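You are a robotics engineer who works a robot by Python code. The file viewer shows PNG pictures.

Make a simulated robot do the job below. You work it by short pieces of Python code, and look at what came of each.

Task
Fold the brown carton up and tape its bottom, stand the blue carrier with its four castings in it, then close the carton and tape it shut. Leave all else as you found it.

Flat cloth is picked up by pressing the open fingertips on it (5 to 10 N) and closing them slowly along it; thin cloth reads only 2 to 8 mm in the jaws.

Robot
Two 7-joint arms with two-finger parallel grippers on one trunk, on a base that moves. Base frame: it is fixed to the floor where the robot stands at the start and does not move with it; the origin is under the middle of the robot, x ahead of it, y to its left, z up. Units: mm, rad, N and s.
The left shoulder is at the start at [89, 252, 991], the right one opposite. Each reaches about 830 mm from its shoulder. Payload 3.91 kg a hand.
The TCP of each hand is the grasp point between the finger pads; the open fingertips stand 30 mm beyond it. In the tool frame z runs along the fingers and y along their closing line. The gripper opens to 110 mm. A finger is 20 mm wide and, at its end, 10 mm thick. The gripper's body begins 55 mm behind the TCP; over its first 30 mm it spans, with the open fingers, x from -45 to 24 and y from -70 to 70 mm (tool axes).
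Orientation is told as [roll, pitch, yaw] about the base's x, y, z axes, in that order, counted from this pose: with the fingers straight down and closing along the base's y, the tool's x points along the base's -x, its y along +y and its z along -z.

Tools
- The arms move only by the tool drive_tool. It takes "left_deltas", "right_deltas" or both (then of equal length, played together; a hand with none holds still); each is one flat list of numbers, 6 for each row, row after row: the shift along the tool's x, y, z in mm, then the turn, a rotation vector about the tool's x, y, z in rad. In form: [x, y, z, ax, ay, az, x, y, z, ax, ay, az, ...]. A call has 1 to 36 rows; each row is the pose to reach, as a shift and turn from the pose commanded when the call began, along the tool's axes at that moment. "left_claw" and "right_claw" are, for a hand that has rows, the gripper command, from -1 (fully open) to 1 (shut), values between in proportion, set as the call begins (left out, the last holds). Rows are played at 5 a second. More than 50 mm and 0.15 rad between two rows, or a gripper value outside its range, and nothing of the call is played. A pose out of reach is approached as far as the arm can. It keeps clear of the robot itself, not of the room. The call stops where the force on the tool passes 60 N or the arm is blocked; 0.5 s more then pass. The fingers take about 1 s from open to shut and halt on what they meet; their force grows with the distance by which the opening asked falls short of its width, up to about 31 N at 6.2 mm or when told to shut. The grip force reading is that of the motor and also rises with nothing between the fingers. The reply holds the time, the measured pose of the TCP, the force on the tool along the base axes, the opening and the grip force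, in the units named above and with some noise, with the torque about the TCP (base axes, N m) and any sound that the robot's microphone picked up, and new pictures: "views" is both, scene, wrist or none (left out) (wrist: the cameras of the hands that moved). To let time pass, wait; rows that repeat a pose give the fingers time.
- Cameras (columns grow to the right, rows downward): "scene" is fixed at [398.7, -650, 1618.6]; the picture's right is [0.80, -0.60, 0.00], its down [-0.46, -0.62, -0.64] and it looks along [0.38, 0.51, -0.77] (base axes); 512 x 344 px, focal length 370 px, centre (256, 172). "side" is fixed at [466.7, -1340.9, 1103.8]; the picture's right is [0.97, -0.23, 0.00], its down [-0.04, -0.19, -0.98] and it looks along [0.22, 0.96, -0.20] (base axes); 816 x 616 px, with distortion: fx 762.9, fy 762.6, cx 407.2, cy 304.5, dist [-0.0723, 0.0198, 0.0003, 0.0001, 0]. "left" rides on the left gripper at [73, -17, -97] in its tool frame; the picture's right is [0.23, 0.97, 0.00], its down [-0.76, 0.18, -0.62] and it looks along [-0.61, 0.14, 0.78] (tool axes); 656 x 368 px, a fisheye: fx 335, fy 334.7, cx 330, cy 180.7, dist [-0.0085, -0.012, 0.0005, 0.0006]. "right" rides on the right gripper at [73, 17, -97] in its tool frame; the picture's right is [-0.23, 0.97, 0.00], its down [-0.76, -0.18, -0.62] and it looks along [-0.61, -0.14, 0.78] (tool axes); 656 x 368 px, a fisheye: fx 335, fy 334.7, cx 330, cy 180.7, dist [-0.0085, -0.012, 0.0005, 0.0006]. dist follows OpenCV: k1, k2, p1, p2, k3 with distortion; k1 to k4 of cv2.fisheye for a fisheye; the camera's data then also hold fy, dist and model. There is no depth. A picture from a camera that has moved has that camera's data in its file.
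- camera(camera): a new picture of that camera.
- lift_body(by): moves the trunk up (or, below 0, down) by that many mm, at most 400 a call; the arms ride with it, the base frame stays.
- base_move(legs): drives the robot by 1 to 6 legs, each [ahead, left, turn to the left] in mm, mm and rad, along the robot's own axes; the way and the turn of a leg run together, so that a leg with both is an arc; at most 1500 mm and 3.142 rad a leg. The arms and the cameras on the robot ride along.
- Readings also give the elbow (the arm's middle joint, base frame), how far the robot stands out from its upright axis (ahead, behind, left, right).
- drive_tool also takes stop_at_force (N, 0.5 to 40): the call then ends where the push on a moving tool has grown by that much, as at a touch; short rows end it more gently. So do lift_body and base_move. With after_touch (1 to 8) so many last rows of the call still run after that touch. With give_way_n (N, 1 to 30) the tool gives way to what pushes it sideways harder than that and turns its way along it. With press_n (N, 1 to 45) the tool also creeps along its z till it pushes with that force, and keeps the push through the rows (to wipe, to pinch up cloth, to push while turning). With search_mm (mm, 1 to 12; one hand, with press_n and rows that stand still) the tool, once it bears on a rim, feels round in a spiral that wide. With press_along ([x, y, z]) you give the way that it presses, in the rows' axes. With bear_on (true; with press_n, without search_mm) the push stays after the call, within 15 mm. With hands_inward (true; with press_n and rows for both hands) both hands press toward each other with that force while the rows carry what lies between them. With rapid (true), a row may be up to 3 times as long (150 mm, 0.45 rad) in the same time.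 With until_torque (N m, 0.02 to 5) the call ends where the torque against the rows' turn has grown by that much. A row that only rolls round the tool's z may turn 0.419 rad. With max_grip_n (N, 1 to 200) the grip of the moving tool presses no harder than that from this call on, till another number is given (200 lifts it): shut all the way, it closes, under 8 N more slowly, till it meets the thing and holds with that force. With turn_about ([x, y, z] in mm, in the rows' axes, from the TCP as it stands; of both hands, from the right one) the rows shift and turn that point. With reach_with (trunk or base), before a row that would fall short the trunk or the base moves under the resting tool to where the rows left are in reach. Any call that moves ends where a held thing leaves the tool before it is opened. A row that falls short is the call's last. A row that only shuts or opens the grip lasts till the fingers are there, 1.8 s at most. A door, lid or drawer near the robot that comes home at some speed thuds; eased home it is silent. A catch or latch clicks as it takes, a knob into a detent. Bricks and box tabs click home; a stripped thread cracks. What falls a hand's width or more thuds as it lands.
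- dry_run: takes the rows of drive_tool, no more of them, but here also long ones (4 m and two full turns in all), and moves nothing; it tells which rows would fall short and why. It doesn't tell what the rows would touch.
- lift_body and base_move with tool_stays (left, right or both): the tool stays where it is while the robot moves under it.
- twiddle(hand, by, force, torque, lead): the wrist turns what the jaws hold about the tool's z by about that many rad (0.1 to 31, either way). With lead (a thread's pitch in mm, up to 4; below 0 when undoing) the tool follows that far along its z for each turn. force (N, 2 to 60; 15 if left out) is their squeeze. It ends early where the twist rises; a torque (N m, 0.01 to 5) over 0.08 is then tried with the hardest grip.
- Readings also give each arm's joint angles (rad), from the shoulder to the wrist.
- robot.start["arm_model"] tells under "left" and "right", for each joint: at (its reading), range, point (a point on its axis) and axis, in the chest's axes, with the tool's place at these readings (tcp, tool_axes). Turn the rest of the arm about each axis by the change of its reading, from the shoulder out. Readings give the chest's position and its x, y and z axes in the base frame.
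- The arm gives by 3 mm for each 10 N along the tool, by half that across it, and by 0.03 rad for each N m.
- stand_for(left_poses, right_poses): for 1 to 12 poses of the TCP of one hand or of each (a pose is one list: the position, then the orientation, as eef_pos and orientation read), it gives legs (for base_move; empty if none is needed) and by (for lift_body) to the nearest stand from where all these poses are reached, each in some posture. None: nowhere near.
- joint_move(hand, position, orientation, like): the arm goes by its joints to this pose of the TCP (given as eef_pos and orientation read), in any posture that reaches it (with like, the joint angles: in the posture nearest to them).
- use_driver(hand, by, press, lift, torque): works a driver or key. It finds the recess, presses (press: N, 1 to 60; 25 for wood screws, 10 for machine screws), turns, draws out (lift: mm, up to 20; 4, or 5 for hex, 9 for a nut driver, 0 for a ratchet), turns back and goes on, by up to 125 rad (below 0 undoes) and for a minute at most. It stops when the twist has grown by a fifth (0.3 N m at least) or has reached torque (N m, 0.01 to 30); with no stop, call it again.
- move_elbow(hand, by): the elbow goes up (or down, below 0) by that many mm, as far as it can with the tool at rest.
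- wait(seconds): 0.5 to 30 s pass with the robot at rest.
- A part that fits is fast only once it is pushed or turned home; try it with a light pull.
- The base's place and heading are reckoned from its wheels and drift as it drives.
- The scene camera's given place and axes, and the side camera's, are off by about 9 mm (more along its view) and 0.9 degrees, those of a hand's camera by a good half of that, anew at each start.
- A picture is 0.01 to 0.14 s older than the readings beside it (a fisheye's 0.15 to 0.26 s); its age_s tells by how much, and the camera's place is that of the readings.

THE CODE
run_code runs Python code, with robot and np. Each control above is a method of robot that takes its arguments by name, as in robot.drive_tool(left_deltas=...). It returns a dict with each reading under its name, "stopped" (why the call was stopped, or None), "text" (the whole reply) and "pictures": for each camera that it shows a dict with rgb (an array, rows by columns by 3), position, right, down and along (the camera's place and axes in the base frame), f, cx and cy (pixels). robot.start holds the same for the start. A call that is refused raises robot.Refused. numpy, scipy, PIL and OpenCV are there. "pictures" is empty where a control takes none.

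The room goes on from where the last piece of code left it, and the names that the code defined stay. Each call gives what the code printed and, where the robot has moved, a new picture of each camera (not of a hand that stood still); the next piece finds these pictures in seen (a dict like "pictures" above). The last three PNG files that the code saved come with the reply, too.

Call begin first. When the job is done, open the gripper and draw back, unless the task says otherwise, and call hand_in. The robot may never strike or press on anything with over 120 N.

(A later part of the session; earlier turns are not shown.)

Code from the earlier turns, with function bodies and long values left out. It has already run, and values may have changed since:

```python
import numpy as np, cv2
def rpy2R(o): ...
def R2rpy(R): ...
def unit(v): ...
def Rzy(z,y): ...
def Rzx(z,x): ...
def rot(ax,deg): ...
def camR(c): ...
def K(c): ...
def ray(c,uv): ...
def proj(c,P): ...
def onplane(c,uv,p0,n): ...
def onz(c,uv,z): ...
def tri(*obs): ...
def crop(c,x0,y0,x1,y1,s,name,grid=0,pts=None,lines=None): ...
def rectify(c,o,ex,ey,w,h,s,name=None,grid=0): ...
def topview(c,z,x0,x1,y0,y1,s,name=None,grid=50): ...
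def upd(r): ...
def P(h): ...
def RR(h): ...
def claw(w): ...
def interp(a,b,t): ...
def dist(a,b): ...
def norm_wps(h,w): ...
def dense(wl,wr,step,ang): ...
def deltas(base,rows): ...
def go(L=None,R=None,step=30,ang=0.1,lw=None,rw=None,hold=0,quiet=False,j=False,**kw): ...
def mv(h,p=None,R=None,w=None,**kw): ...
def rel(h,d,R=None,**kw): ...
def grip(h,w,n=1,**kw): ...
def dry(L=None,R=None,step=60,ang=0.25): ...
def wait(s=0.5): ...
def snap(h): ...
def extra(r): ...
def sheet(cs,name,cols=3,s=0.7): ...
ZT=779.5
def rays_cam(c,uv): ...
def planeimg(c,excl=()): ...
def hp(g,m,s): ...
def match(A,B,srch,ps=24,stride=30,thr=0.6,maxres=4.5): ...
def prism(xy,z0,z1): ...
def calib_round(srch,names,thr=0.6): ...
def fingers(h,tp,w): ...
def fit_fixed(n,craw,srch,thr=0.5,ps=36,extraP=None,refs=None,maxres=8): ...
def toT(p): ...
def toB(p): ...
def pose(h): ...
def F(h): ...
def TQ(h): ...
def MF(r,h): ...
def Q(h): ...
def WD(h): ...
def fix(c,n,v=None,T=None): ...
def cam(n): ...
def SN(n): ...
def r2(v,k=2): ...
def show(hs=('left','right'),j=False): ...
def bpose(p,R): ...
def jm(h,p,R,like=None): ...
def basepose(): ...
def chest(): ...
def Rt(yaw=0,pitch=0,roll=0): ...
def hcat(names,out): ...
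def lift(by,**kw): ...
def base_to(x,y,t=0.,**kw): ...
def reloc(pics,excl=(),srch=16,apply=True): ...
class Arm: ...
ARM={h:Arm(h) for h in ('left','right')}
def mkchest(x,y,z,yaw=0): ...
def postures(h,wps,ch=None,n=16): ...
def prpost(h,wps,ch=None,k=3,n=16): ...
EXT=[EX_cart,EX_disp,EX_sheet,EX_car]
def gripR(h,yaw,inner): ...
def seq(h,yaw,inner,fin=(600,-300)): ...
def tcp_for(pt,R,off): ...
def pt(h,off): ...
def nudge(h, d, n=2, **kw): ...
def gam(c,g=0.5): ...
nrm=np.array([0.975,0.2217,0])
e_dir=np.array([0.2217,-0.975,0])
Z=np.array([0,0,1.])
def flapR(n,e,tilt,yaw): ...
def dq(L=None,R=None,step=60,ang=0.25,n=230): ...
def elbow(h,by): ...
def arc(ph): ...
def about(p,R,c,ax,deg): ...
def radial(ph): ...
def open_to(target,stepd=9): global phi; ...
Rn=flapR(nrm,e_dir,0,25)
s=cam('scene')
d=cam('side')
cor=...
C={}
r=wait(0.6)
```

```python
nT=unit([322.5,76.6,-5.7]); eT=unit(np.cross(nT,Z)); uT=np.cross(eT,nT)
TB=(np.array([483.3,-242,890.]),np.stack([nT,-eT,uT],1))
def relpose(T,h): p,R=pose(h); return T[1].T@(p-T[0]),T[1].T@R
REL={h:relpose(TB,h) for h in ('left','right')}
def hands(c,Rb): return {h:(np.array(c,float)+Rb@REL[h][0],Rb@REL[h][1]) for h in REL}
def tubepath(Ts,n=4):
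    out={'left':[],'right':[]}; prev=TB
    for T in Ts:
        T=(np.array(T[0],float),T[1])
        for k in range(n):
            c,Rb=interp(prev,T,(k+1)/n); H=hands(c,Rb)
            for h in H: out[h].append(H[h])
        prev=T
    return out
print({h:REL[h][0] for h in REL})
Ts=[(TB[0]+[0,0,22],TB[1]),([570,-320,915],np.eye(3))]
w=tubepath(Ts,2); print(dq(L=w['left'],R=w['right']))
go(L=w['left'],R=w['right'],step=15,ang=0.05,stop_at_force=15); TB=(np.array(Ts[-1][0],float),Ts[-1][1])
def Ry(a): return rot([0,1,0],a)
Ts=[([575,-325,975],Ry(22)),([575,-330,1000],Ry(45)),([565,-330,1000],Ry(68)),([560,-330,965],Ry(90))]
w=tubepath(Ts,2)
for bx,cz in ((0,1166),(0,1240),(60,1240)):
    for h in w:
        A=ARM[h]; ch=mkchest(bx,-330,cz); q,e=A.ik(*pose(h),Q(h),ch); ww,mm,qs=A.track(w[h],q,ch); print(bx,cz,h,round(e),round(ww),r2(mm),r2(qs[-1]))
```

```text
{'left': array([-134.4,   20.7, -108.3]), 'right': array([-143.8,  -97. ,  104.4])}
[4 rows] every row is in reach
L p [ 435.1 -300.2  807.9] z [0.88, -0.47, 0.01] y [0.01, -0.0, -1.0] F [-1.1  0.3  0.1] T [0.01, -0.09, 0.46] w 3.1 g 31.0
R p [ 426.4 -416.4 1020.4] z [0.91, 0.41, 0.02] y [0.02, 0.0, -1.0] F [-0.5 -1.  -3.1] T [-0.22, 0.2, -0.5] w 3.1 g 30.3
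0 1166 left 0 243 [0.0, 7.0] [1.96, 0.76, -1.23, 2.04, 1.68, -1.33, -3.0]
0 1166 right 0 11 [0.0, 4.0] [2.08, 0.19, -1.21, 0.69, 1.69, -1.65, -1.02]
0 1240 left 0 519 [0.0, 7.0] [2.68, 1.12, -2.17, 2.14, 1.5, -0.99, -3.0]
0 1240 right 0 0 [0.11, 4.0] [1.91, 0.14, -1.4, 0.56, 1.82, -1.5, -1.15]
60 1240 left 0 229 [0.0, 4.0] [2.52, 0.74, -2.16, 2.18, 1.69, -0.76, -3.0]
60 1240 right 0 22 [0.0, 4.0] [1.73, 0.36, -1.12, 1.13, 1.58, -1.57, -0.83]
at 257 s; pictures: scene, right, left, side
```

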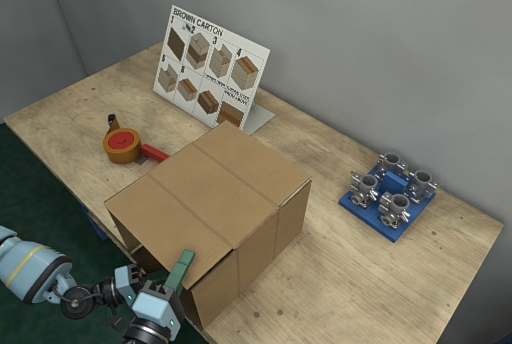

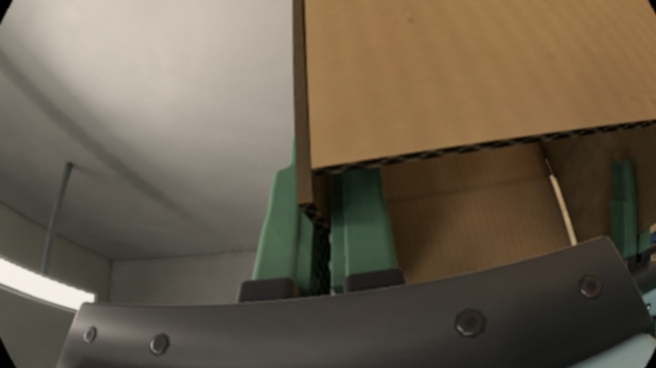

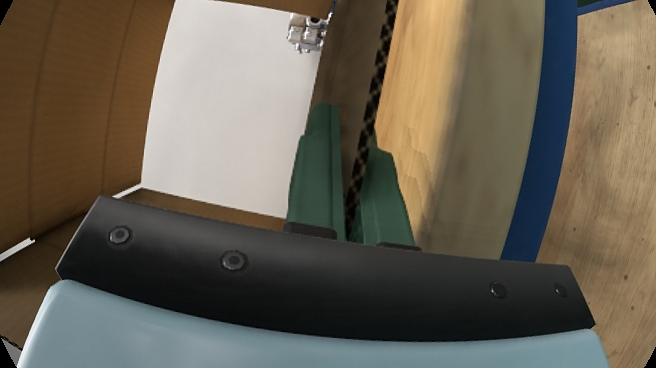

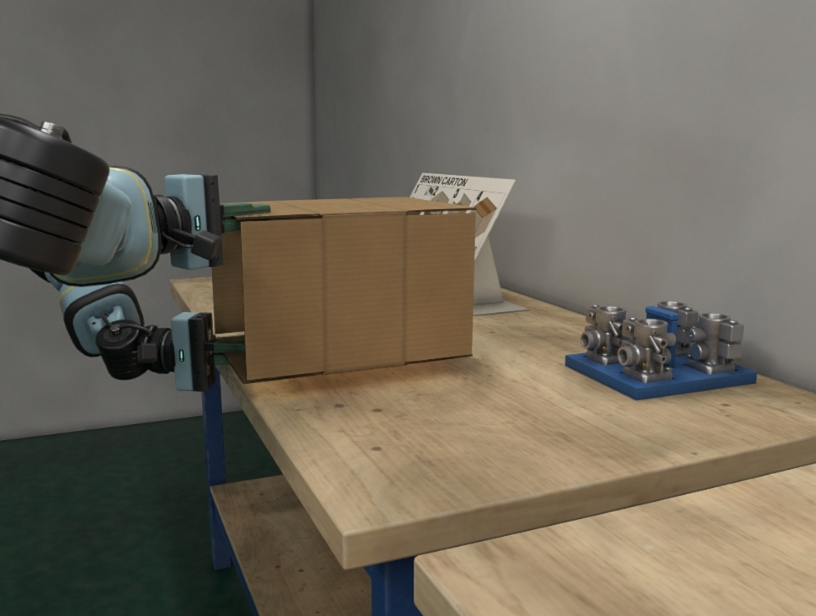

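```python
lib7=r'''
def rodr(ax,th):
    th=np.asarray(th)[...,None,None]; k=np.array([[0,-ax[2],ax[1]],[ax[2],0,-ax[0]],[-ax[1],ax[0],0]]); return np.eye(3)+np.sin(th)*k+(1-np.cos(th))*(k@k)
def rodrv(ax,th):
    th=np.asarray(th)[:,None,None]; k=np.array([[0,-ax[2],ax[1]],[ax[2],0,-ax[0]],[-ax[1],ax[0],0]]); return np.eye(3)+np.sin(th)*k+(1-np.cos(th))*(k@k)
def sp1(w,u,v):
    up=u-np.outer(u@w,w) if u.ndim>1 else u-(u@w)*w; vp=v-np.outer(v@w,w) if v.ndim>1 else v-(v@w)*w
    return np.arctan2(np.cross(up,vp)@w,(up*vp).sum(-1))
def dec3(w1,w2,w3,R):
    # R (N,3,3) = e(w1,a) e(w2,b) e(w3,c); returns (2,N,3)
    v=R@w3; u=w3; d=w1@w2; al=((d*(w2@u))-(v@w1))/(d*d-1); be=((d*(v@w1))-(w2@u))/(d*d-1); cr=np.cross(w1,w2)
    g2=(1-al**2-be**2-2*al*be*d)/(cr@cr); g=np.sqrt(np.maximum(g2,0)); out=[]
    for sg in (1,-1):
        z=np.outer(al,w1)+np.outer(be,w2)+np.outer(sg*g,cr); b=sp1(w2,np.broadcast_to(u,z.shape),z); a=sp1(w1,z,v)
        M=np.transpose(rodrv(w1,a)@rodrv(w2,b),(0,2,1))@R; x=unit(np.cross(w3,w2)); c=sp1(w3,np.broadcast_to(x,z.shape),M@x); out.append(np.stack([a,b,c],1))
    return np.array(out)
SW=np.radians(np.arange(-180,180,4.))
def aik(h,p,R,ch):
    # analytic IK over the swivel angle (0 = elbow down). returns q[branch(4),swivel,7], elbow[swivel,3], wrist, shoulder
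    A=ARM[h]; S,E,W=A.pt[1],A.pt[3],A.pt[5]; Rc=ch[1].T@R@A.Rt.T; Wc=ch[1].T@(np.array(p,float)-ch[0])+Rc@(W-A.tcp); D=np.linalg.norm(Wc-S)
    if not hasattr(A,'tab'):
        q4=np.linspace(A.lim[3,0],A.lim[3,1],200); Ws=E+rodrv(A.ax[3],q4-A.q0[3])@(W-E); dd=np.linalg.norm(Ws-S,axis=1); k=np.argmax(dd); A.tab=(dd[k:][::-1],q4[k:][::-1])
    if D>A.tab[0][-1] or D<A.tab[0][0]: return None
    q4=np.interp(D,*A.tab); R4=rodr(A.ax[3],q4-A.q0[3]); w=unit(E+R4@(W-E)-S); e=unit((E-S)-w*((E-S)@w)); M0=np.stack([w,e,np.cross(w,e)],1)
    wt=unit(Wc-S); dn=ch[1].T@np.array([-0.35,0,-1.]); et=unit(dn-wt*(dn@wt)); Rs=rodrv(wt,SW*(1 if h=='left' else -1))@np.stack([wt,et,np.cross(wt,et)],1)@M0.T
    sh=dec3(*A.ax[:3],Rs); wr=dec3(*A.ax[4:],np.transpose(Rs@R4,(0,2,1))@Rc)
    q=np.array([np.c_[sh[i],np.full(len(SW),q4-A.q0[3]),wr[j]] for i in (0,1) for j in (0,1)])+A.q0
    mid=A.lim.mean(1); q=(q-mid+np.pi)%(2*np.pi)-np.pi+mid
    T=lambda x:x@ch[1].T+ch[0]
    return q,T(S+Rs@(E-S)),T(Wc),T(S)
def margins(h,q): L=ARM[h].lim; return np.minimum(q-L[:,0],L[:,1]-q).min(-1)
def segd(a,b,c,d,n=7):
    # distance between segments a-b (arrays broadcast) and c-d
    t=np.linspace(0,1,n)[:,None,None]; X=np.atleast_2d(a)*(1-t)+np.atleast_2d(b)*t; v=d-c; s=np.clip(((X-c)@v)/(v@v+1e-9),0,1)
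    return np.linalg.norm(X-c-s[...,None]*v,axis=-1).min(0)
def bodycaps(ch):
    T=lambda x:ch[0]+ch[1]@np.array(x,float)
    return [(T([0,y,20]),T([0,y*0.6,-330]),115) for y in (-55,55)]+[(T([110,y,230]),T([110,y,380]),95) for y in (-45,45)]
def score(h,p,R,ch,caps=()):
    r=aik(h,p,R,ch)
    if r is None: return None
    q,E,W,S=r; m=margins(h,q); cl=np.full(len(SW),999.)
    for a,b,rad in bodycaps(ch)+list(caps):
        cl=np.minimum(cl,segd(E,W,a,b)-rad-62); cl=np.minimum(cl,segd(S*0.5+E*0.5,E,a,b)-rad-60); cl=np.minimum(cl,segd(W,np.array(p)-R[:,2]*70,a,b)-rad-55)
    tb=np.where(E[:,0]>340,E[:,2]-ZT-85,999); cl=np.minimum(cl,tb)
    return q,np.minimum(m,cl[None]/150+0.1),E,W
def densify(wps,step=30,ang=0.12):
    wps=[(np.array(a,float),b) for a,b in wps]; out=[wps[0]]; idx=[0]
    for a,b in zip(wps[:-1],wps[1:]):
        d,an=dist(a,b); m=max(1,int(np.ceil(max(d/step,an/ang)))); out+=[interp(a,b,(k+1)/m) for k in range(m)]; idx.append(len(out)-1)
    return out,idx
def dp(h,wps,ch,q0=None,caps=(),step=30,ang=0.12,verbose=True,maxdq=0.5):
    pts,idx=densify(wps,step,ang); best=None; back=[]; Qs=[]; Es=[]
    for i,(p,R) in enumerate(pts):
        r=score(h,p,R,ch,caps)
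        if r is None:
            if verbose: print(h,'out of reach at',p)
            return -9,None
        q,m,E,W=r; q=q.reshape(-1,7); m=m.ravel(); keep=np.where(m>-0.3)[0]
        if len(keep)==0: return -8,None
        q=q[keep]; m=m[keep]; E=E[keep%len(SW)]
        if best is None:
            best=m.copy(); cost=np.exp(-m/0.2)
            if q0 is not None: best[np.abs(q-q0).max(1)>max(0.2,np.abs(q-q0).max(1).min()+0.01)]=-7
            back.append(None)
        else:
            dq_=np.abs(q[:,None]-Qs[-1][None]).max(2); v=np.where(dq_<maxdq,np.minimum(best[None],m[:,None]),-7); cc=cost[None]+dq_**2*5; k=(v-1e-4*cc).argmax(1)
            ar=np.arange(len(k)); best=v[ar,k]; cost=cc[ar,k]+np.exp(-m/0.2); back.append(k)
        Qs.append(q); Es.append(E)
    k=(best-1e-4*cost).argmax(); val=best[k]; path=[]
    for i in range(len(pts)-1,-1,-1):
        path.append((Qs[i][k],Es[i][k]))
        if i: k=back[i][k]
    path=path[::-1]; path=[path[i] for i in idx]
    if verbose:
        print(h,'margin %.2f'%val)
        if verbose>1 and val>-1:
            for q,E in path: print('    ',r2(q),E.round(0))
    return val,path
'''
open('lib7.py','w').write(lib7); exec(lib7)
r=aik('left',*pose('left'),chest()); q=r[0].reshape(-1,7); k=np.abs(q-Q('left')).max(1).argmin(); print(r2(q[k]),r2(Q('left')),k//90,np.degrees(SW[k%90]))
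w=tubepath(Ts,1)
for bx,cz in ((-110,1166),(-40,1166),(0,1240),(60,1240)):
    print(bx,cz)
    for h in w: dp(h,[pose(h)]+w[h],mkchest(bx,-330,cz),verbose=2 if (bx==0) else 1)
```

```text
[1.2, 0.49, -1.62, 1.6, -1.11, -0.85, -2.65] [1.21, 0.48, -1.63, 1.59, -1.11, -0.85, -2.64] 0 84.0
-110 1166
left margin 0.33
right out of reach at [ 622.1 -427.  1156.6]
-40 1166
left margin 0.15
right out of reach at [ 664.4 -427.  1108.8]
0 1240
left margin -0.07
     [1.09, 0.4, -2.0, 1.53, -1.17, -1.19, -2.47] [ 252.   28. 1002.]
     [1.59, 0.46, -2.19, 2.15, -0.44, -1.29, -2.6] [ 327.   49. 1130.]
     [2.26, 0.33, -2.32, 2.36, 0.25, -0.98, -2.24] [ 343.    9. 1335.]
     [2.8, 0.12, -2.56, 2.2, 0.54, -0.13, -1.92] [ 258.  -56. 1483.]
     [2.67, 0.18, -2.52, 1.83, -0.14, 0.52, -1.14] [ 285.  -37. 1453.]
right margin 0.12
     [0.25, 0.42, -0.62, 2.29, -0.5, -0.54, -0.83] [  45. -702.  922.]
     [0.87, 0.46, -0.63, 2.37, 0.24, -1.32, -0.85] [ 220. -713.  988.]
     [1.39, 0.52, -0.76, 1.99, 0.85, -1.47, -0.67] [ 312. -729. 1114.]
     [1.83, 0.5, -1.2, 1.45, 1.44, -1.34, -0.73] [ 342. -718. 1231.]
     [1.93, 0.15, -1.48, 0.56, 1.9, -1.48, -1.16] [ 369. -601. 1254.]
60 1240
left out of reach at [ 403.3 -309.3 1018.5]
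right out of reach at [ 453.6 -419.2 1073.1]
at 257 s; pictures: none, as the robot has not moved
```

```python
for xs in ((560,530,480,430),(570,550,490,430),(540,510,460,420)):
  for y in (-330,-370):
    Ts=[([xs[0],-325,975],Ry(22)),([xs[1],(y-325)/2,995],Ry(45)),([xs[2],y,995],Ry(68)),([xs[3],y,965],Ry(90))]
    w=tubepath(Ts,1)
    print(xs,y,[round(dp(h,[pose(h)]+w[h],chest(),q0=Q(h),verbose=0)[0],2) for h in w])
Ts=[([560,-325,975],Ry(22)),([530,-330,995],Ry(45)),([480,-330,995],Ry(68)),([430,-330,965],Ry(90))]
w=tubepath(Ts,1)
for h in w: dp(h,[pose(h)]+w[h],chest(),q0=Q(h),verbose=2)
w=tubepath(Ts,2); print(dq(L=w['left'],R=w['right'],n=500,step=40,ang=0.14))
```

```text
(560, 530, 480, 430) -330 [np.float64(-0.19), np.float64(0.28)]
(560, 530, 480, 430) -370 [np.float64(-0.18), np.float64(0.28)]
(570, 550, 490, 430) -330 [np.float64(-0.14), np.float64(0.29)]
(570, 550, 490, 430) -370 [np.float64(-0.13), np.float64(0.29)]
(540, 510, 460, 420) -330 [np.float64(-0.21), np.float64(0.25)]
(540, 510, 460, 420) -370 [np.float64(-0.23), np.float64(0.25)]
left margin -0.19
     [1.31, 0.48, -1.77, 1.6, -1.06, -0.94, -2.59] [186.  49. 953.]
     [2.04, 0.46, -2.19, 2.14, -0.2, -1.13, -2.53] [ 261.   48. 1147.]
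     [2.87, 0.09, -2.56, 2.29, 0.16, -0.62, -1.74] [ 187.  -65. 1393.]
     [3.06, 0.24, -2.46, 2.17, -1.07, 0.21, -0.26] [ 135.  -18. 1428.]
     [2.56, 0.54, -1.87, 1.95, -0.98, 0.93, -0.33] [ 213.   68. 1305.]
right margin 0.28
     [1.56, 0.78, -1.56, 2.21, -0.48, -1.02, 0.06] [ 186. -795. 1045.]
     [1.52, 0.61, -0.89, 2.13, 0.51, -1.21, -0.61] [ 214. -755. 1039.]
     [1.92, 0.58, -1.04, 1.77, 1.11, -1.31, -0.63] [ 246. -743. 1146.]
     [2.19, 0.49, -1.33, 1.35, 1.64, -1.35, -0.75] [ 254. -712. 1218.]
     [2.23, 0.32, -1.6, 0.94, 2.05, -1.47, -0.93] [ 270. -659. 1228.]
[16 rows] left hand would fall short: row 12.. (row 12: joint 1, 7 at its end; short by 8.0 mm and 0.052 rad; another posture of the arm reaches the last pose)
at 257 s; pictures: scene, side
```

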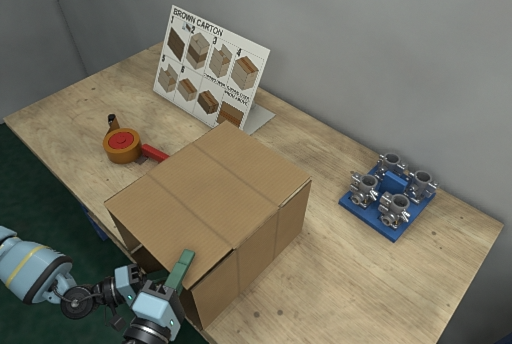

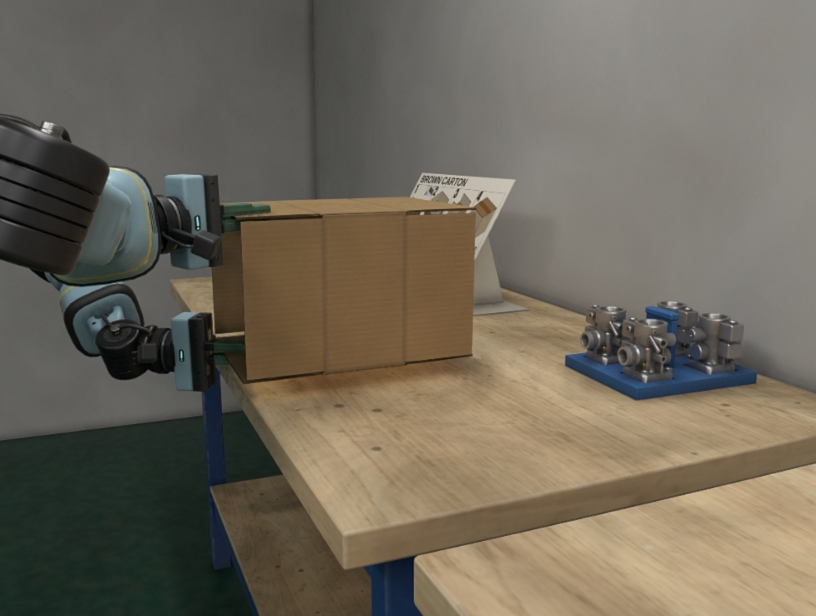

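```python
Ts=[([565,-322,950],Ry(5)),([560,-325,978],Ry(22)),([535,-330,995],Ry(42)),([515,-330,998],Ry(55))]
w=tubepath(Ts,2); t=dq(L=w['left'],R=w['right'],n=500,step=40,ang=0.14); print(t)
if 'every row' in t:
    go(L=w['left'],R=w['right'],step=18,ang=0.05,stop_at_force=15,j=True); TB=(np.array(Ts[-1][0],float),Ts[-1][1])
    r=wait(1); print('R',MF(r,'right'),r2(TQ('right')),'L',MF(r,'left'),r2(TQ('left')))
    grip('left',40,n=4)
    r=wait(1); print('R',MF(r,'right'),r2(TQ('right')),'L',MF(r,'left'),r2(TQ('left')))
```

```text
[12 rows] every row is in reach
L p [ 349.2 -309.  1046.4] z [0.51, -0.48, -0.72] y [-0.81, 0.01, -0.58] F [ 0.6  0.1 -0.8] T [0.11, 0.06, 0.21] w 3.1 g 31.0 q [2.47, 0.54, -2.0, 2.24, 1.0, -0.78, -2.85] el [ 220.3   70.2 1286.1]
R p [ 517.3 -426.5 1176.8] z [0.53, 0.41, -0.74] y [-0.81, 0.0, -0.59] F [-0.3 -0.4 -2.6] T [-0.19, 0.11, -0.18] w 3.1 g 30.7 q [2.32, 0.59, -1.57, 1.56, 1.58, -1.05, -0.67] el [ 224.7 -739.8 1255.9]
R [-0.2  0.2 -1.4] [-0.21, 0.11, -0.19] L [ 0.5  0.2 -0.5] [0.07, -0.01, 0.22]
L p [ 348.9 -309.5 1046.3] z [0.51, -0.48, -0.71] y [-0.81, 0.01, -0.58] F [-0.1 -0.1 -0.5] T [0.02, -0.0, 0.0] w 39.9 g 0.0
R [-0.1  0.3 -1.6] [-0.13, -0.02, 0.0] L [-0.  0.  0.] [-0.0, -0.02, 0.0]
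at 271 s; pictures: scene, right, left, side
```

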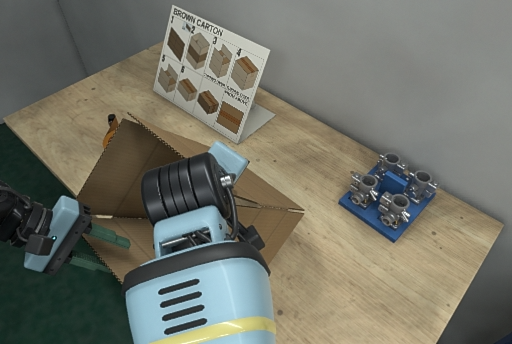

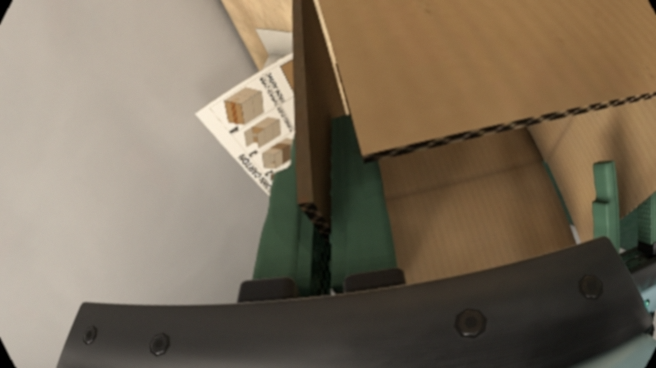

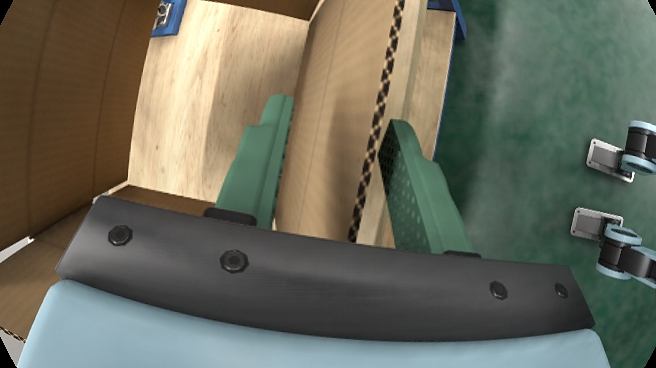

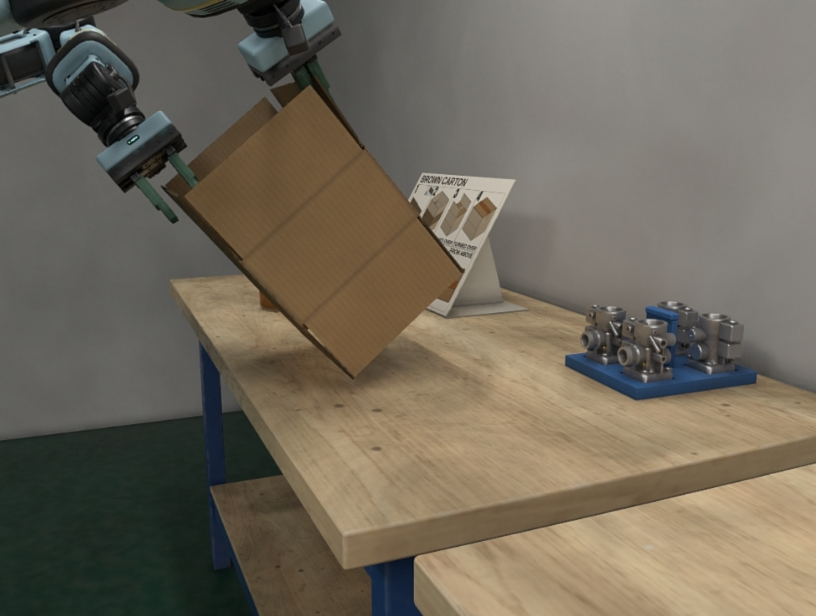

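```python
p,R=pose('left'); wl=[(p-R[:,2]*45+[0,45,0]*np.array(0.),R),(p-R[:,2]*75,R),(np.array([380,-100,1110.]),R),(np.array([400,0,1050.]),Rt(-30,-10,0))]
print(dq(L=wl[:3]), dq(L=wl))
mv('left',wl[:3],step=20,j=True)
```

```text
[6 rows] left hand would fall short: row 3.. (row 3: joint 1, 7 at its end; short by 5.0 mm and 0.0 rad; another posture of the arm reaches the last pose) [15 rows] left hand would fall short: row 3.. (row 3: joint 1, 7 at its end; short by 5.0 mm and 0.0 rad; another posture of the arm reaches the last pose)
  >> left hand out of reach, approached as far as the arm can: row 8 (row 8: joint 1, 7 at its end (1 is at the shoulder); short by 11.0 mm and 0.0 rad)
L p [ 328.1 -231.1 1097.6] z [0.51, -0.48, -0.71] y [-0.81, -0.0, -0.58] F [ 0.4  0.3 -0.3] T [0.0, 0.0, -0.02] w 39.9 g 0.0 q [2.95, 0.69, -2.33, 2.37, 1.26, -0.52, -3.01] el [ 123.3  117.9 1364.3]
  !! left off by 141.6 mm 0.006 rad
at 274 s; pictures: scene, left, side
```

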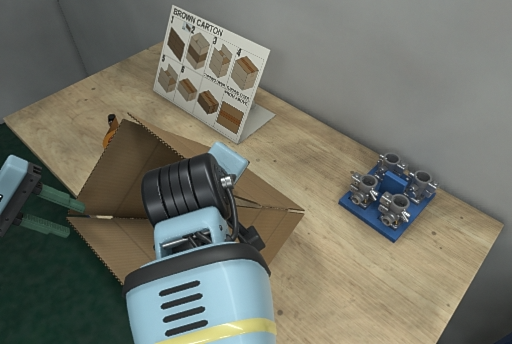

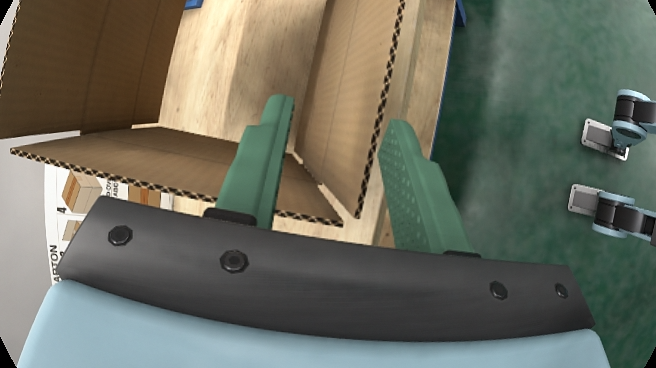

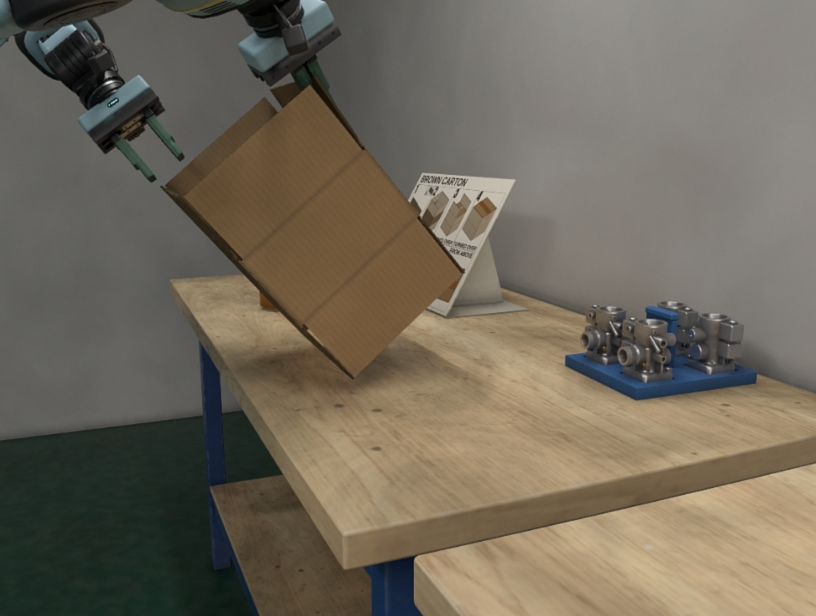

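```python
def safe(L=None,R=None,**kw):
    t=dq(L=L,R=R,step=40,ang=0.14,n=400)
    if 'every row' not in t: print('NOT RUN',t); return None
    return go(L=L,R=R,**kw)
def sm(h,p=None,R=None,w=None,**kw):
    wp=p if isinstance(p,list) and isinstance(p[0],tuple) else (p,R)
    return safe(L=wp,lw=w,**kw) if h=='left' else safe(R=wp,rw=w,**kw)
p,R=pose('left')
sm('left',[(p+[0,30,5],R@rot([0,0,1],-12)),(p+[20,130,0],R@rot([0,0,1],-45)),([380,20,1080],R@rot([0,0,1],-70))],j=True)
```

```text
NOT RUN [11 rows] left hand would fall short: row 9.. (row 9: joint 7 at its end; short by 35.0 mm and 0.105 rad; another posture of the arm reaches the last pose)
at 274 s; pictures: scene, side
```

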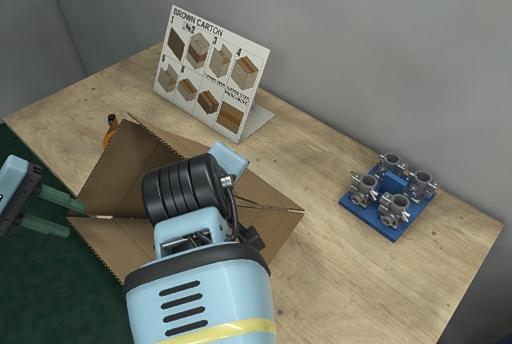

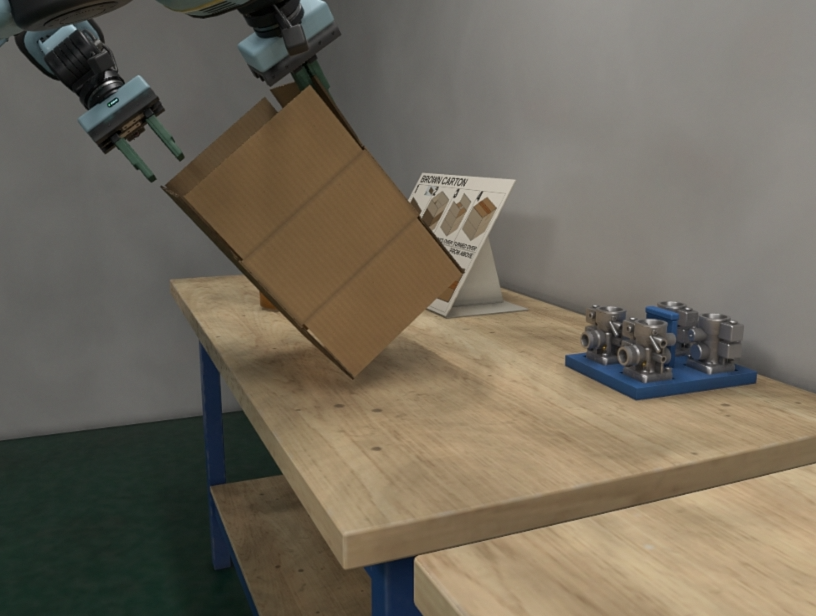

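```python
p,R=pose('left')
sm('left',[(p+[0,30,5],R@rot([0,0,1],-12)),(p+[20,130,0],R@rot([0,0,1],-45))],j=True)
Ts=[([480,-330,1000],Ry(70)),([440,-330,990],Ry(90))]
w=tubepath(Ts,2); print(w['right'][-1][0], dq(R=w['right']))
def pick(h,p,R,ch=None,caps=(),k=4):
    r=score(h,np.array(p,float),R,ch or chest(),caps)
    if r is None: print('out of reach'); return []
    q,m,E,W=r; out=[]
    for b in range(4):
        i=m[b].argmax(); out.append((round(float(m[b,i]),2),q[b,i],E[i]))
    out.sort(key=lambda t:-t[0])
    for o in out[:k]: print('  ',o[0],r2(o[1]),o[2].round(0))
    return out
for camlow in (1,-1):
    Rl=Rzx([0,-np.sin(.6),-np.cos(.6)],[0,camlow,0]); print('camlow',camlow); pick('left',[330,20,1100],Rl,k=2)
```

```text
L p [ 348.9 -100.8 1100.6] z [0.52, -0.47, -0.71] y [-0.77, -0.63, -0.14] F [ 0.1  0.1 -1.6] T [0.02, 0.04, 0.03] w 39.9 g 0.1 q [2.84, 1.23, -2.23, 2.3, 1.62, -0.76, -3.0] el [  51.   227.1 1244.9]
[ 544.4 -427.  1133.8] [4 rows] every row is in reach
camlow 1
   0.67 [-0.19, 1.89, 0.73, 1.81, -0.75, 1.34, 1.95] [  40.  233. 1244.]
   0.57 [-0.49, 1.82, 1.1, 1.81, 2.3, -1.42, -1.11] [  45.  238. 1213.]
camlow -1
   0.67 [-0.19, 1.89, 0.73, 1.81, -0.75, 1.34, -1.19] [  40.  233. 1244.]
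   0.57 [-0.49, 1.82, 1.1, 1.81, 2.3, -1.42, 2.03] [  45.  238. 1213.]
at 276 s; pictures: scene, left, side
```

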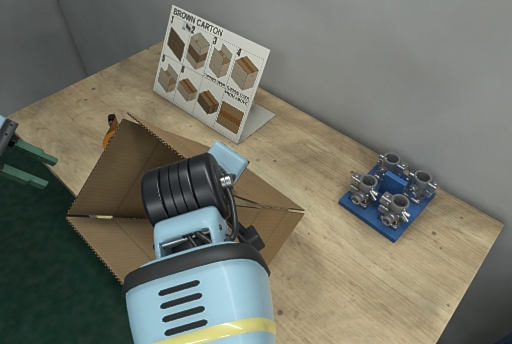

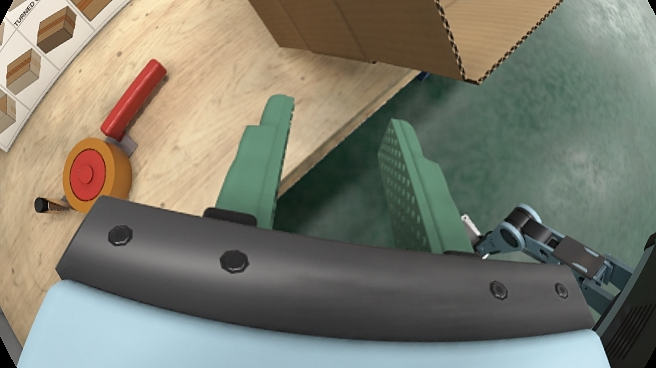

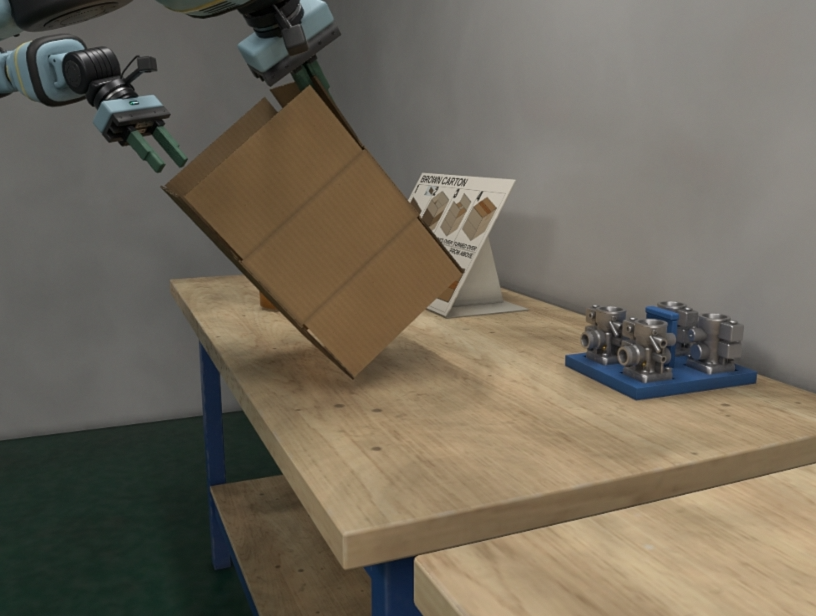

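```python
sm('right',w['right'],step=18,ang=0.05,stop_at_force=10,j=True); TB=(np.array(Ts[-1][0],float),Ts[-1][1])
lift(70,tool_stays='both')
base_to(25,-330,0)
r=wait(0.8); show(j=True); print(MF(r,'right'))
```

```text
R p [ 544.5 -425.2 1133.8] z [0.02, 0.4, -0.91] y [-1.0, 0.01, -0.02] F [-0.2 -0.2 -2. ] T [-0.11, -0.17, -0.01] w 3.1 g 31.6 q [2.26, 0.25, -1.54, 0.8, 2.01, -1.55, -0.97] el [ 269.2 -637.8 1232.3]
chest [ -98.1 -329.5 1236.1] pitch 14.5 travel [-485.0, 30.0] out [709.0, 280.0, 623.0, 336.0]
base [26.006, -333.866, 0.0] out [707.0, 280.0, 623.0, 338.0]
L p [ 486.8 -106.3 1098.9] z [0.52, -0.48, -0.71] y [-0.77, -0.62, -0.14] F [0.6 0.9 0. ] T [0.02, -0.0, 0.0] w 39.9 g 0.2 q [2.47, 1.15, -2.3, 2.22, 1.4, -0.57, -2.94] el [ 194.   211.8 1307.4]
R p [ 680.4 -431.2 1133. ] z [0.02, 0.4, -0.92] y [-1.0, 0.01, -0.02] F [-0.2  0.3 -1.7] T [-0.18, -0.14, 0.02] w 3.1 g 30.6 q [1.96, 0.15, -1.6, 0.58, 2.02, -1.48, -1.14] el [ 387.8 -606.1 1274. ]
[ 0.2 -0.1 -1.4]
at 284 s; pictures: scene, right, left, side
```

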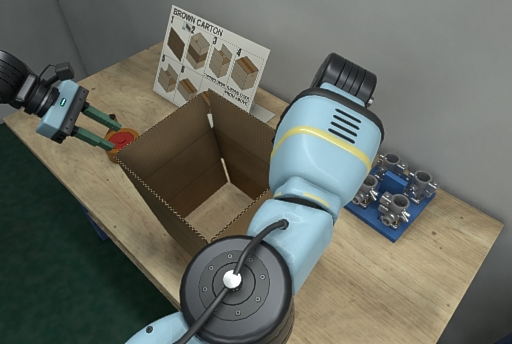

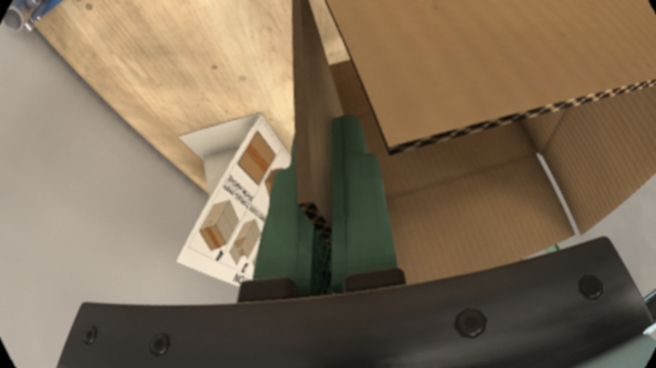

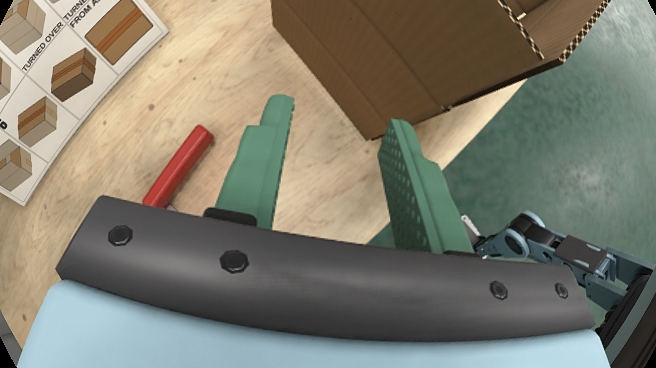

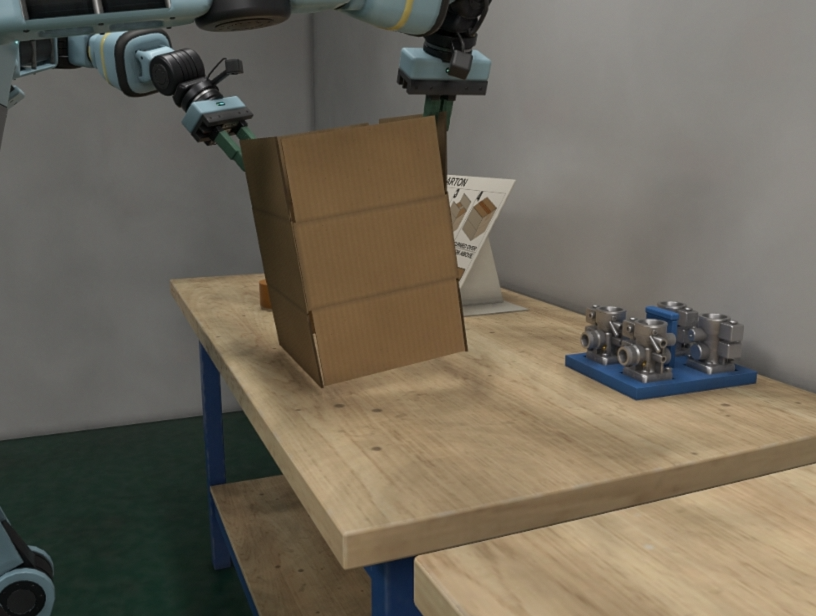

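```python
p,R=pose('right')
sm('right',p+[-48,0,-8],R,step=15,quiet=True)
sm('right',p+[-48,0,-24],R,step=4,stop_at_force=3,quiet=True); r=wait(0.5); print(P('right'),MF(r,'right'),r2(TQ('right')))
sm('right',p+[-22,0,-44],R,step=4,stop_at_force=3,quiet=True); r=wait(0.5); print(P('right'),MF(r,'right'),r2(TQ('right')))
sm('right',p+[-12,0,-51],R,step=3,stop_at_force=3,quiet=True); r=wait(0.5); print(P('right'),MF(r,'right'),r2(TQ('right')))
```

```text
[ 633.4 -431.4 1108.4] [ 0.3 -0.  -1.1] [-0.0, -0.09, -0.04]
  >> stopped in row 8 (right hand): the force on the tool changed by as much as was asked; the commanded pose now lies on the row's line, as far along as the tool got
[ 653.3 -430.7 1094.7] [0.4 0.3 0.1] [0.34, 0.04, 0.02]
  >> stopped in row 2 (right hand): the force on the tool changed by as much as was asked; the commanded pose now lies on the row's line, as far along as the tool got
[ 653.5 -430.2 1094.6] [ 0.2 -0.2  1.6] [0.39, 0.02, -0.04]
at 291 s; pictures: scene, right, side
```

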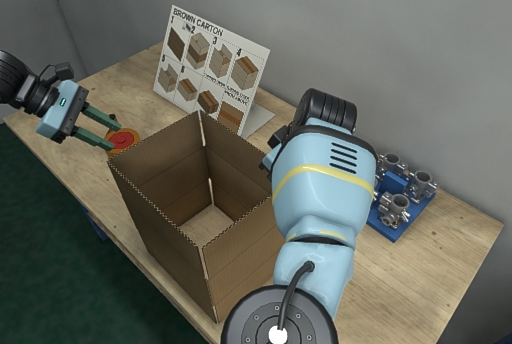

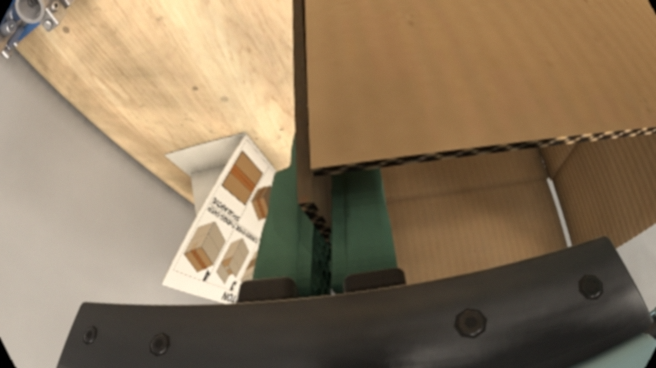

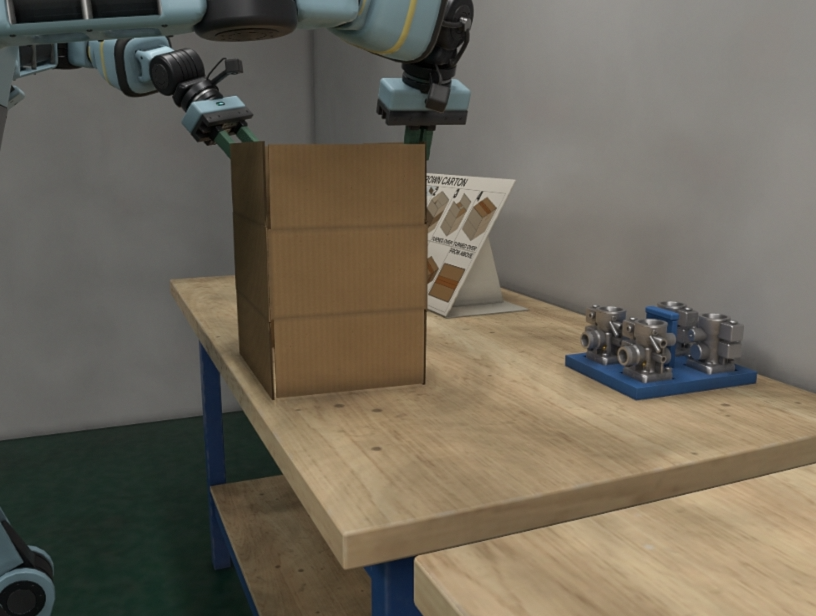

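```python
grip('right',25,n=4); wait(0.8)
s=cam('scene'); d=cam('side')
crop(s,95,100,295,340,4,'t1.png',grid=20); crop(d,220,130,440,410,3.4,'t2.png',grid=20); hcat(['t1.png','t2.png'],'a.png')
```

```text
R p [ 653.5 -429.6 1092.9] z [0.02, 0.4, -0.92] y [-1.0, 0.01, -0.02] F [-0.3 -0.3 -0.3] T [0.01, -0.01, 0.04] w 24.8 g 0.1
at 293 s; pictures: scene, right, side, a.png
```

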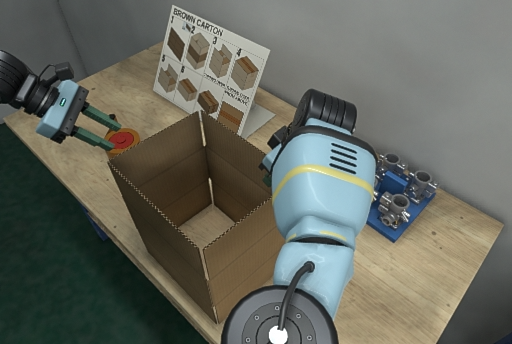

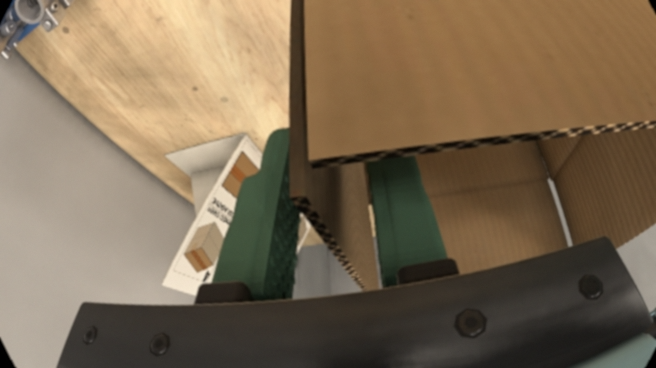

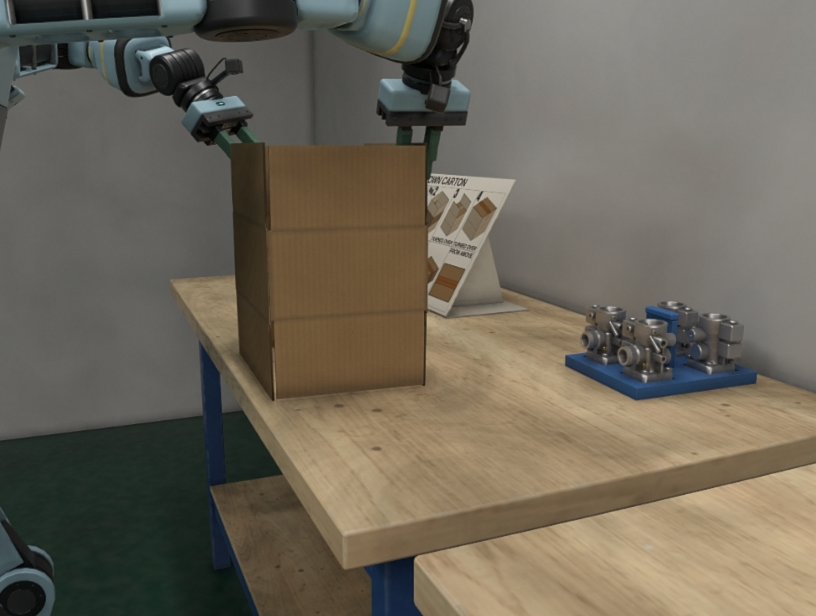

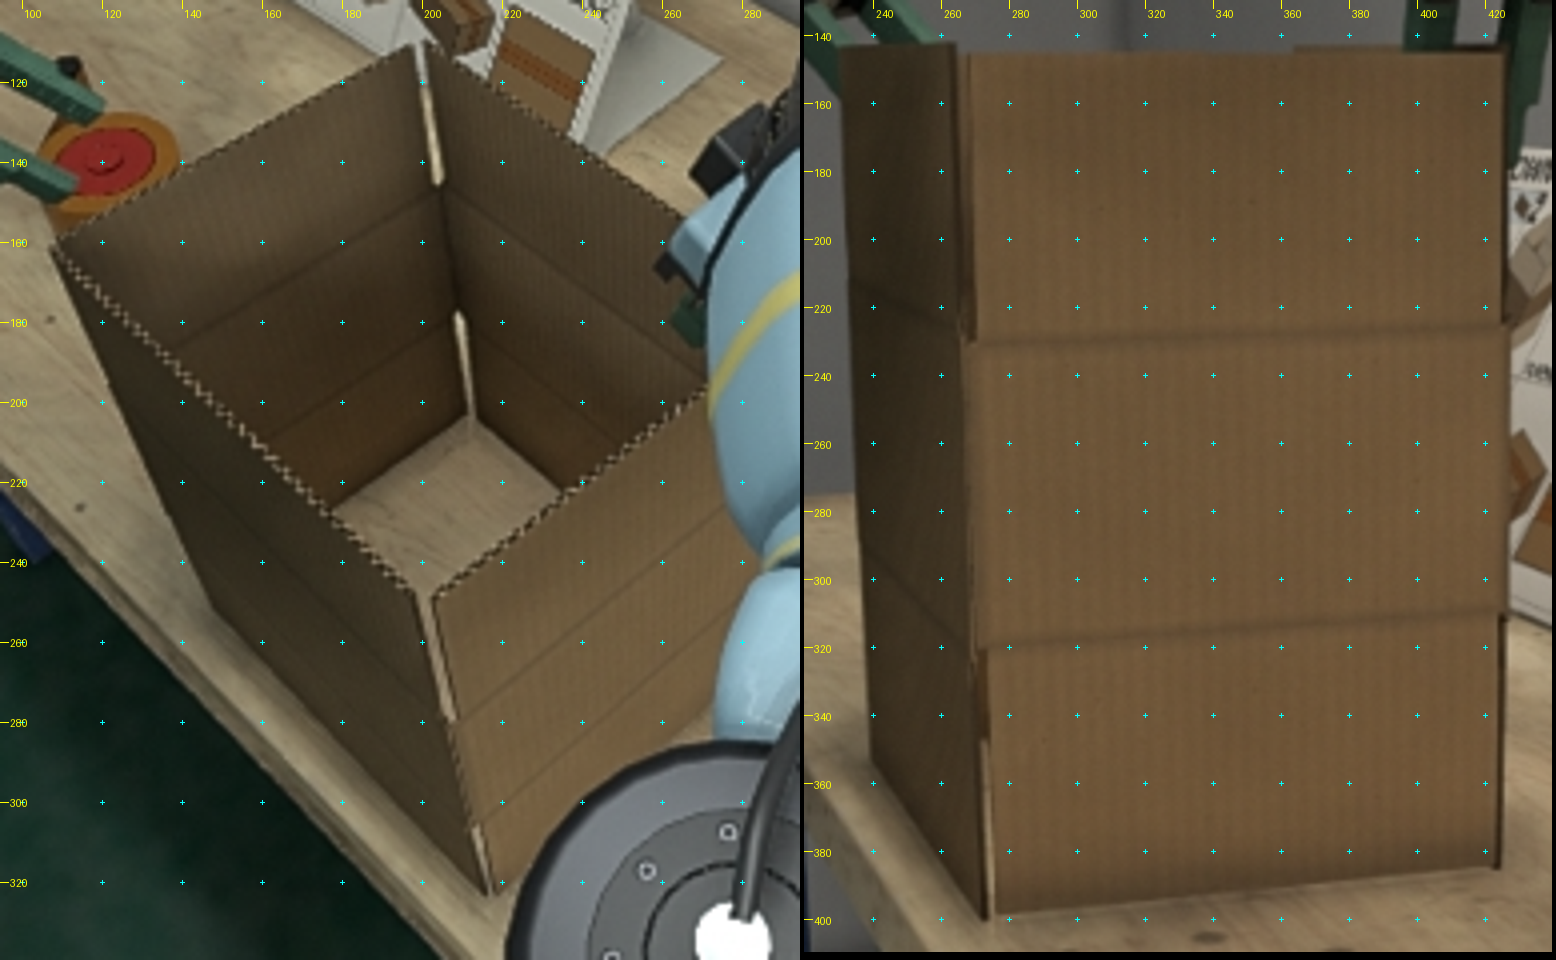

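```python
cor={'near major TL':((107.5,162),(230.5,143)),'near major TR':((198,248),(264,142.5)),'R minor T near':((202.5,249),(269,145.5)),'R minor hinge near':((207.5,279.5),(270,230)),'R minor low hinge near':((213.5,306),(273.5,320)),
'near major BR':((216.5,323),(273,400)),'near major BL':((148,251.5),(239,353)),'far major TL':((201,109.5),(364,143))}
for k,(a,b) in cor.items(): print(k,*tri((s,a),(d,b)))
print('L minor T far',onz(s,(198,111),1108),'L minor T near',onz(s,(109,159.5),1108),'FL hinge',onz(s,(204,145.5),1005))
for nm,uv in {'Rminor top far':(424.5,145),'hinge far':(424.5,224.5),'low hinge far':(424,310.5),'far major bottom':(423.5,385),'Rminor bottom far':(422,384.5),'bottom near':(276,398)}.items(): print(nm,onplane(d,uv,[0,-464,0],[0,1,0]))
c=cam('left'); reloc([c],[prism([(430,-190),(670,-190),(670,-480),(430,-480)],780,1115)]+EXT[1:],apply=False)
```

```text
near major TL [ 441.2 -202.1 1112.3] [0.2 0.2]
near major TR [ 439.  -454.1 1112.1] [0.3 0.3]
R minor T near [ 443.9 -458.5 1108.4] [0.6 0.6]
R minor hinge near [ 442.  -457.4 1004.1] [0.9 0.9]
R minor low hinge near [ 441.7 -459.3  888.6] [1.4 1.4]
near major BR [ 440.7 -454.   779.8] [0.7 0.7]
near major BL [ 442.2 -200.8  778.6] [0.7 0.7]
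far major TL [ 654.6 -213.6 1112.4] [0.3 0.3]
L minor T far [ 650.6 -208.4 1108. ] L minor T near [ 447.6 -194.2 1108. ] FL hinge [ 652.9 -208.6 1005. ]
Rminor top far [ 650.8 -464.  1109.3]
hinge far [ 651.7 -464.  1004. ]
low hinge far [ 651.9 -464.   885.4]
far major bottom [ 652.1 -464.   778. ]
Rminor bottom far [ 649.8 -464.   779.1]
bottom near [ 441.8 -464.   785.4]
reloc n 90 inl 1.0 shift [-2.2 -2. ] yaw deg 0.1 at [765.7 236.3] spread [ 37.8 192. ]
at 293 s; pictures: none, as the robot has not moved
```

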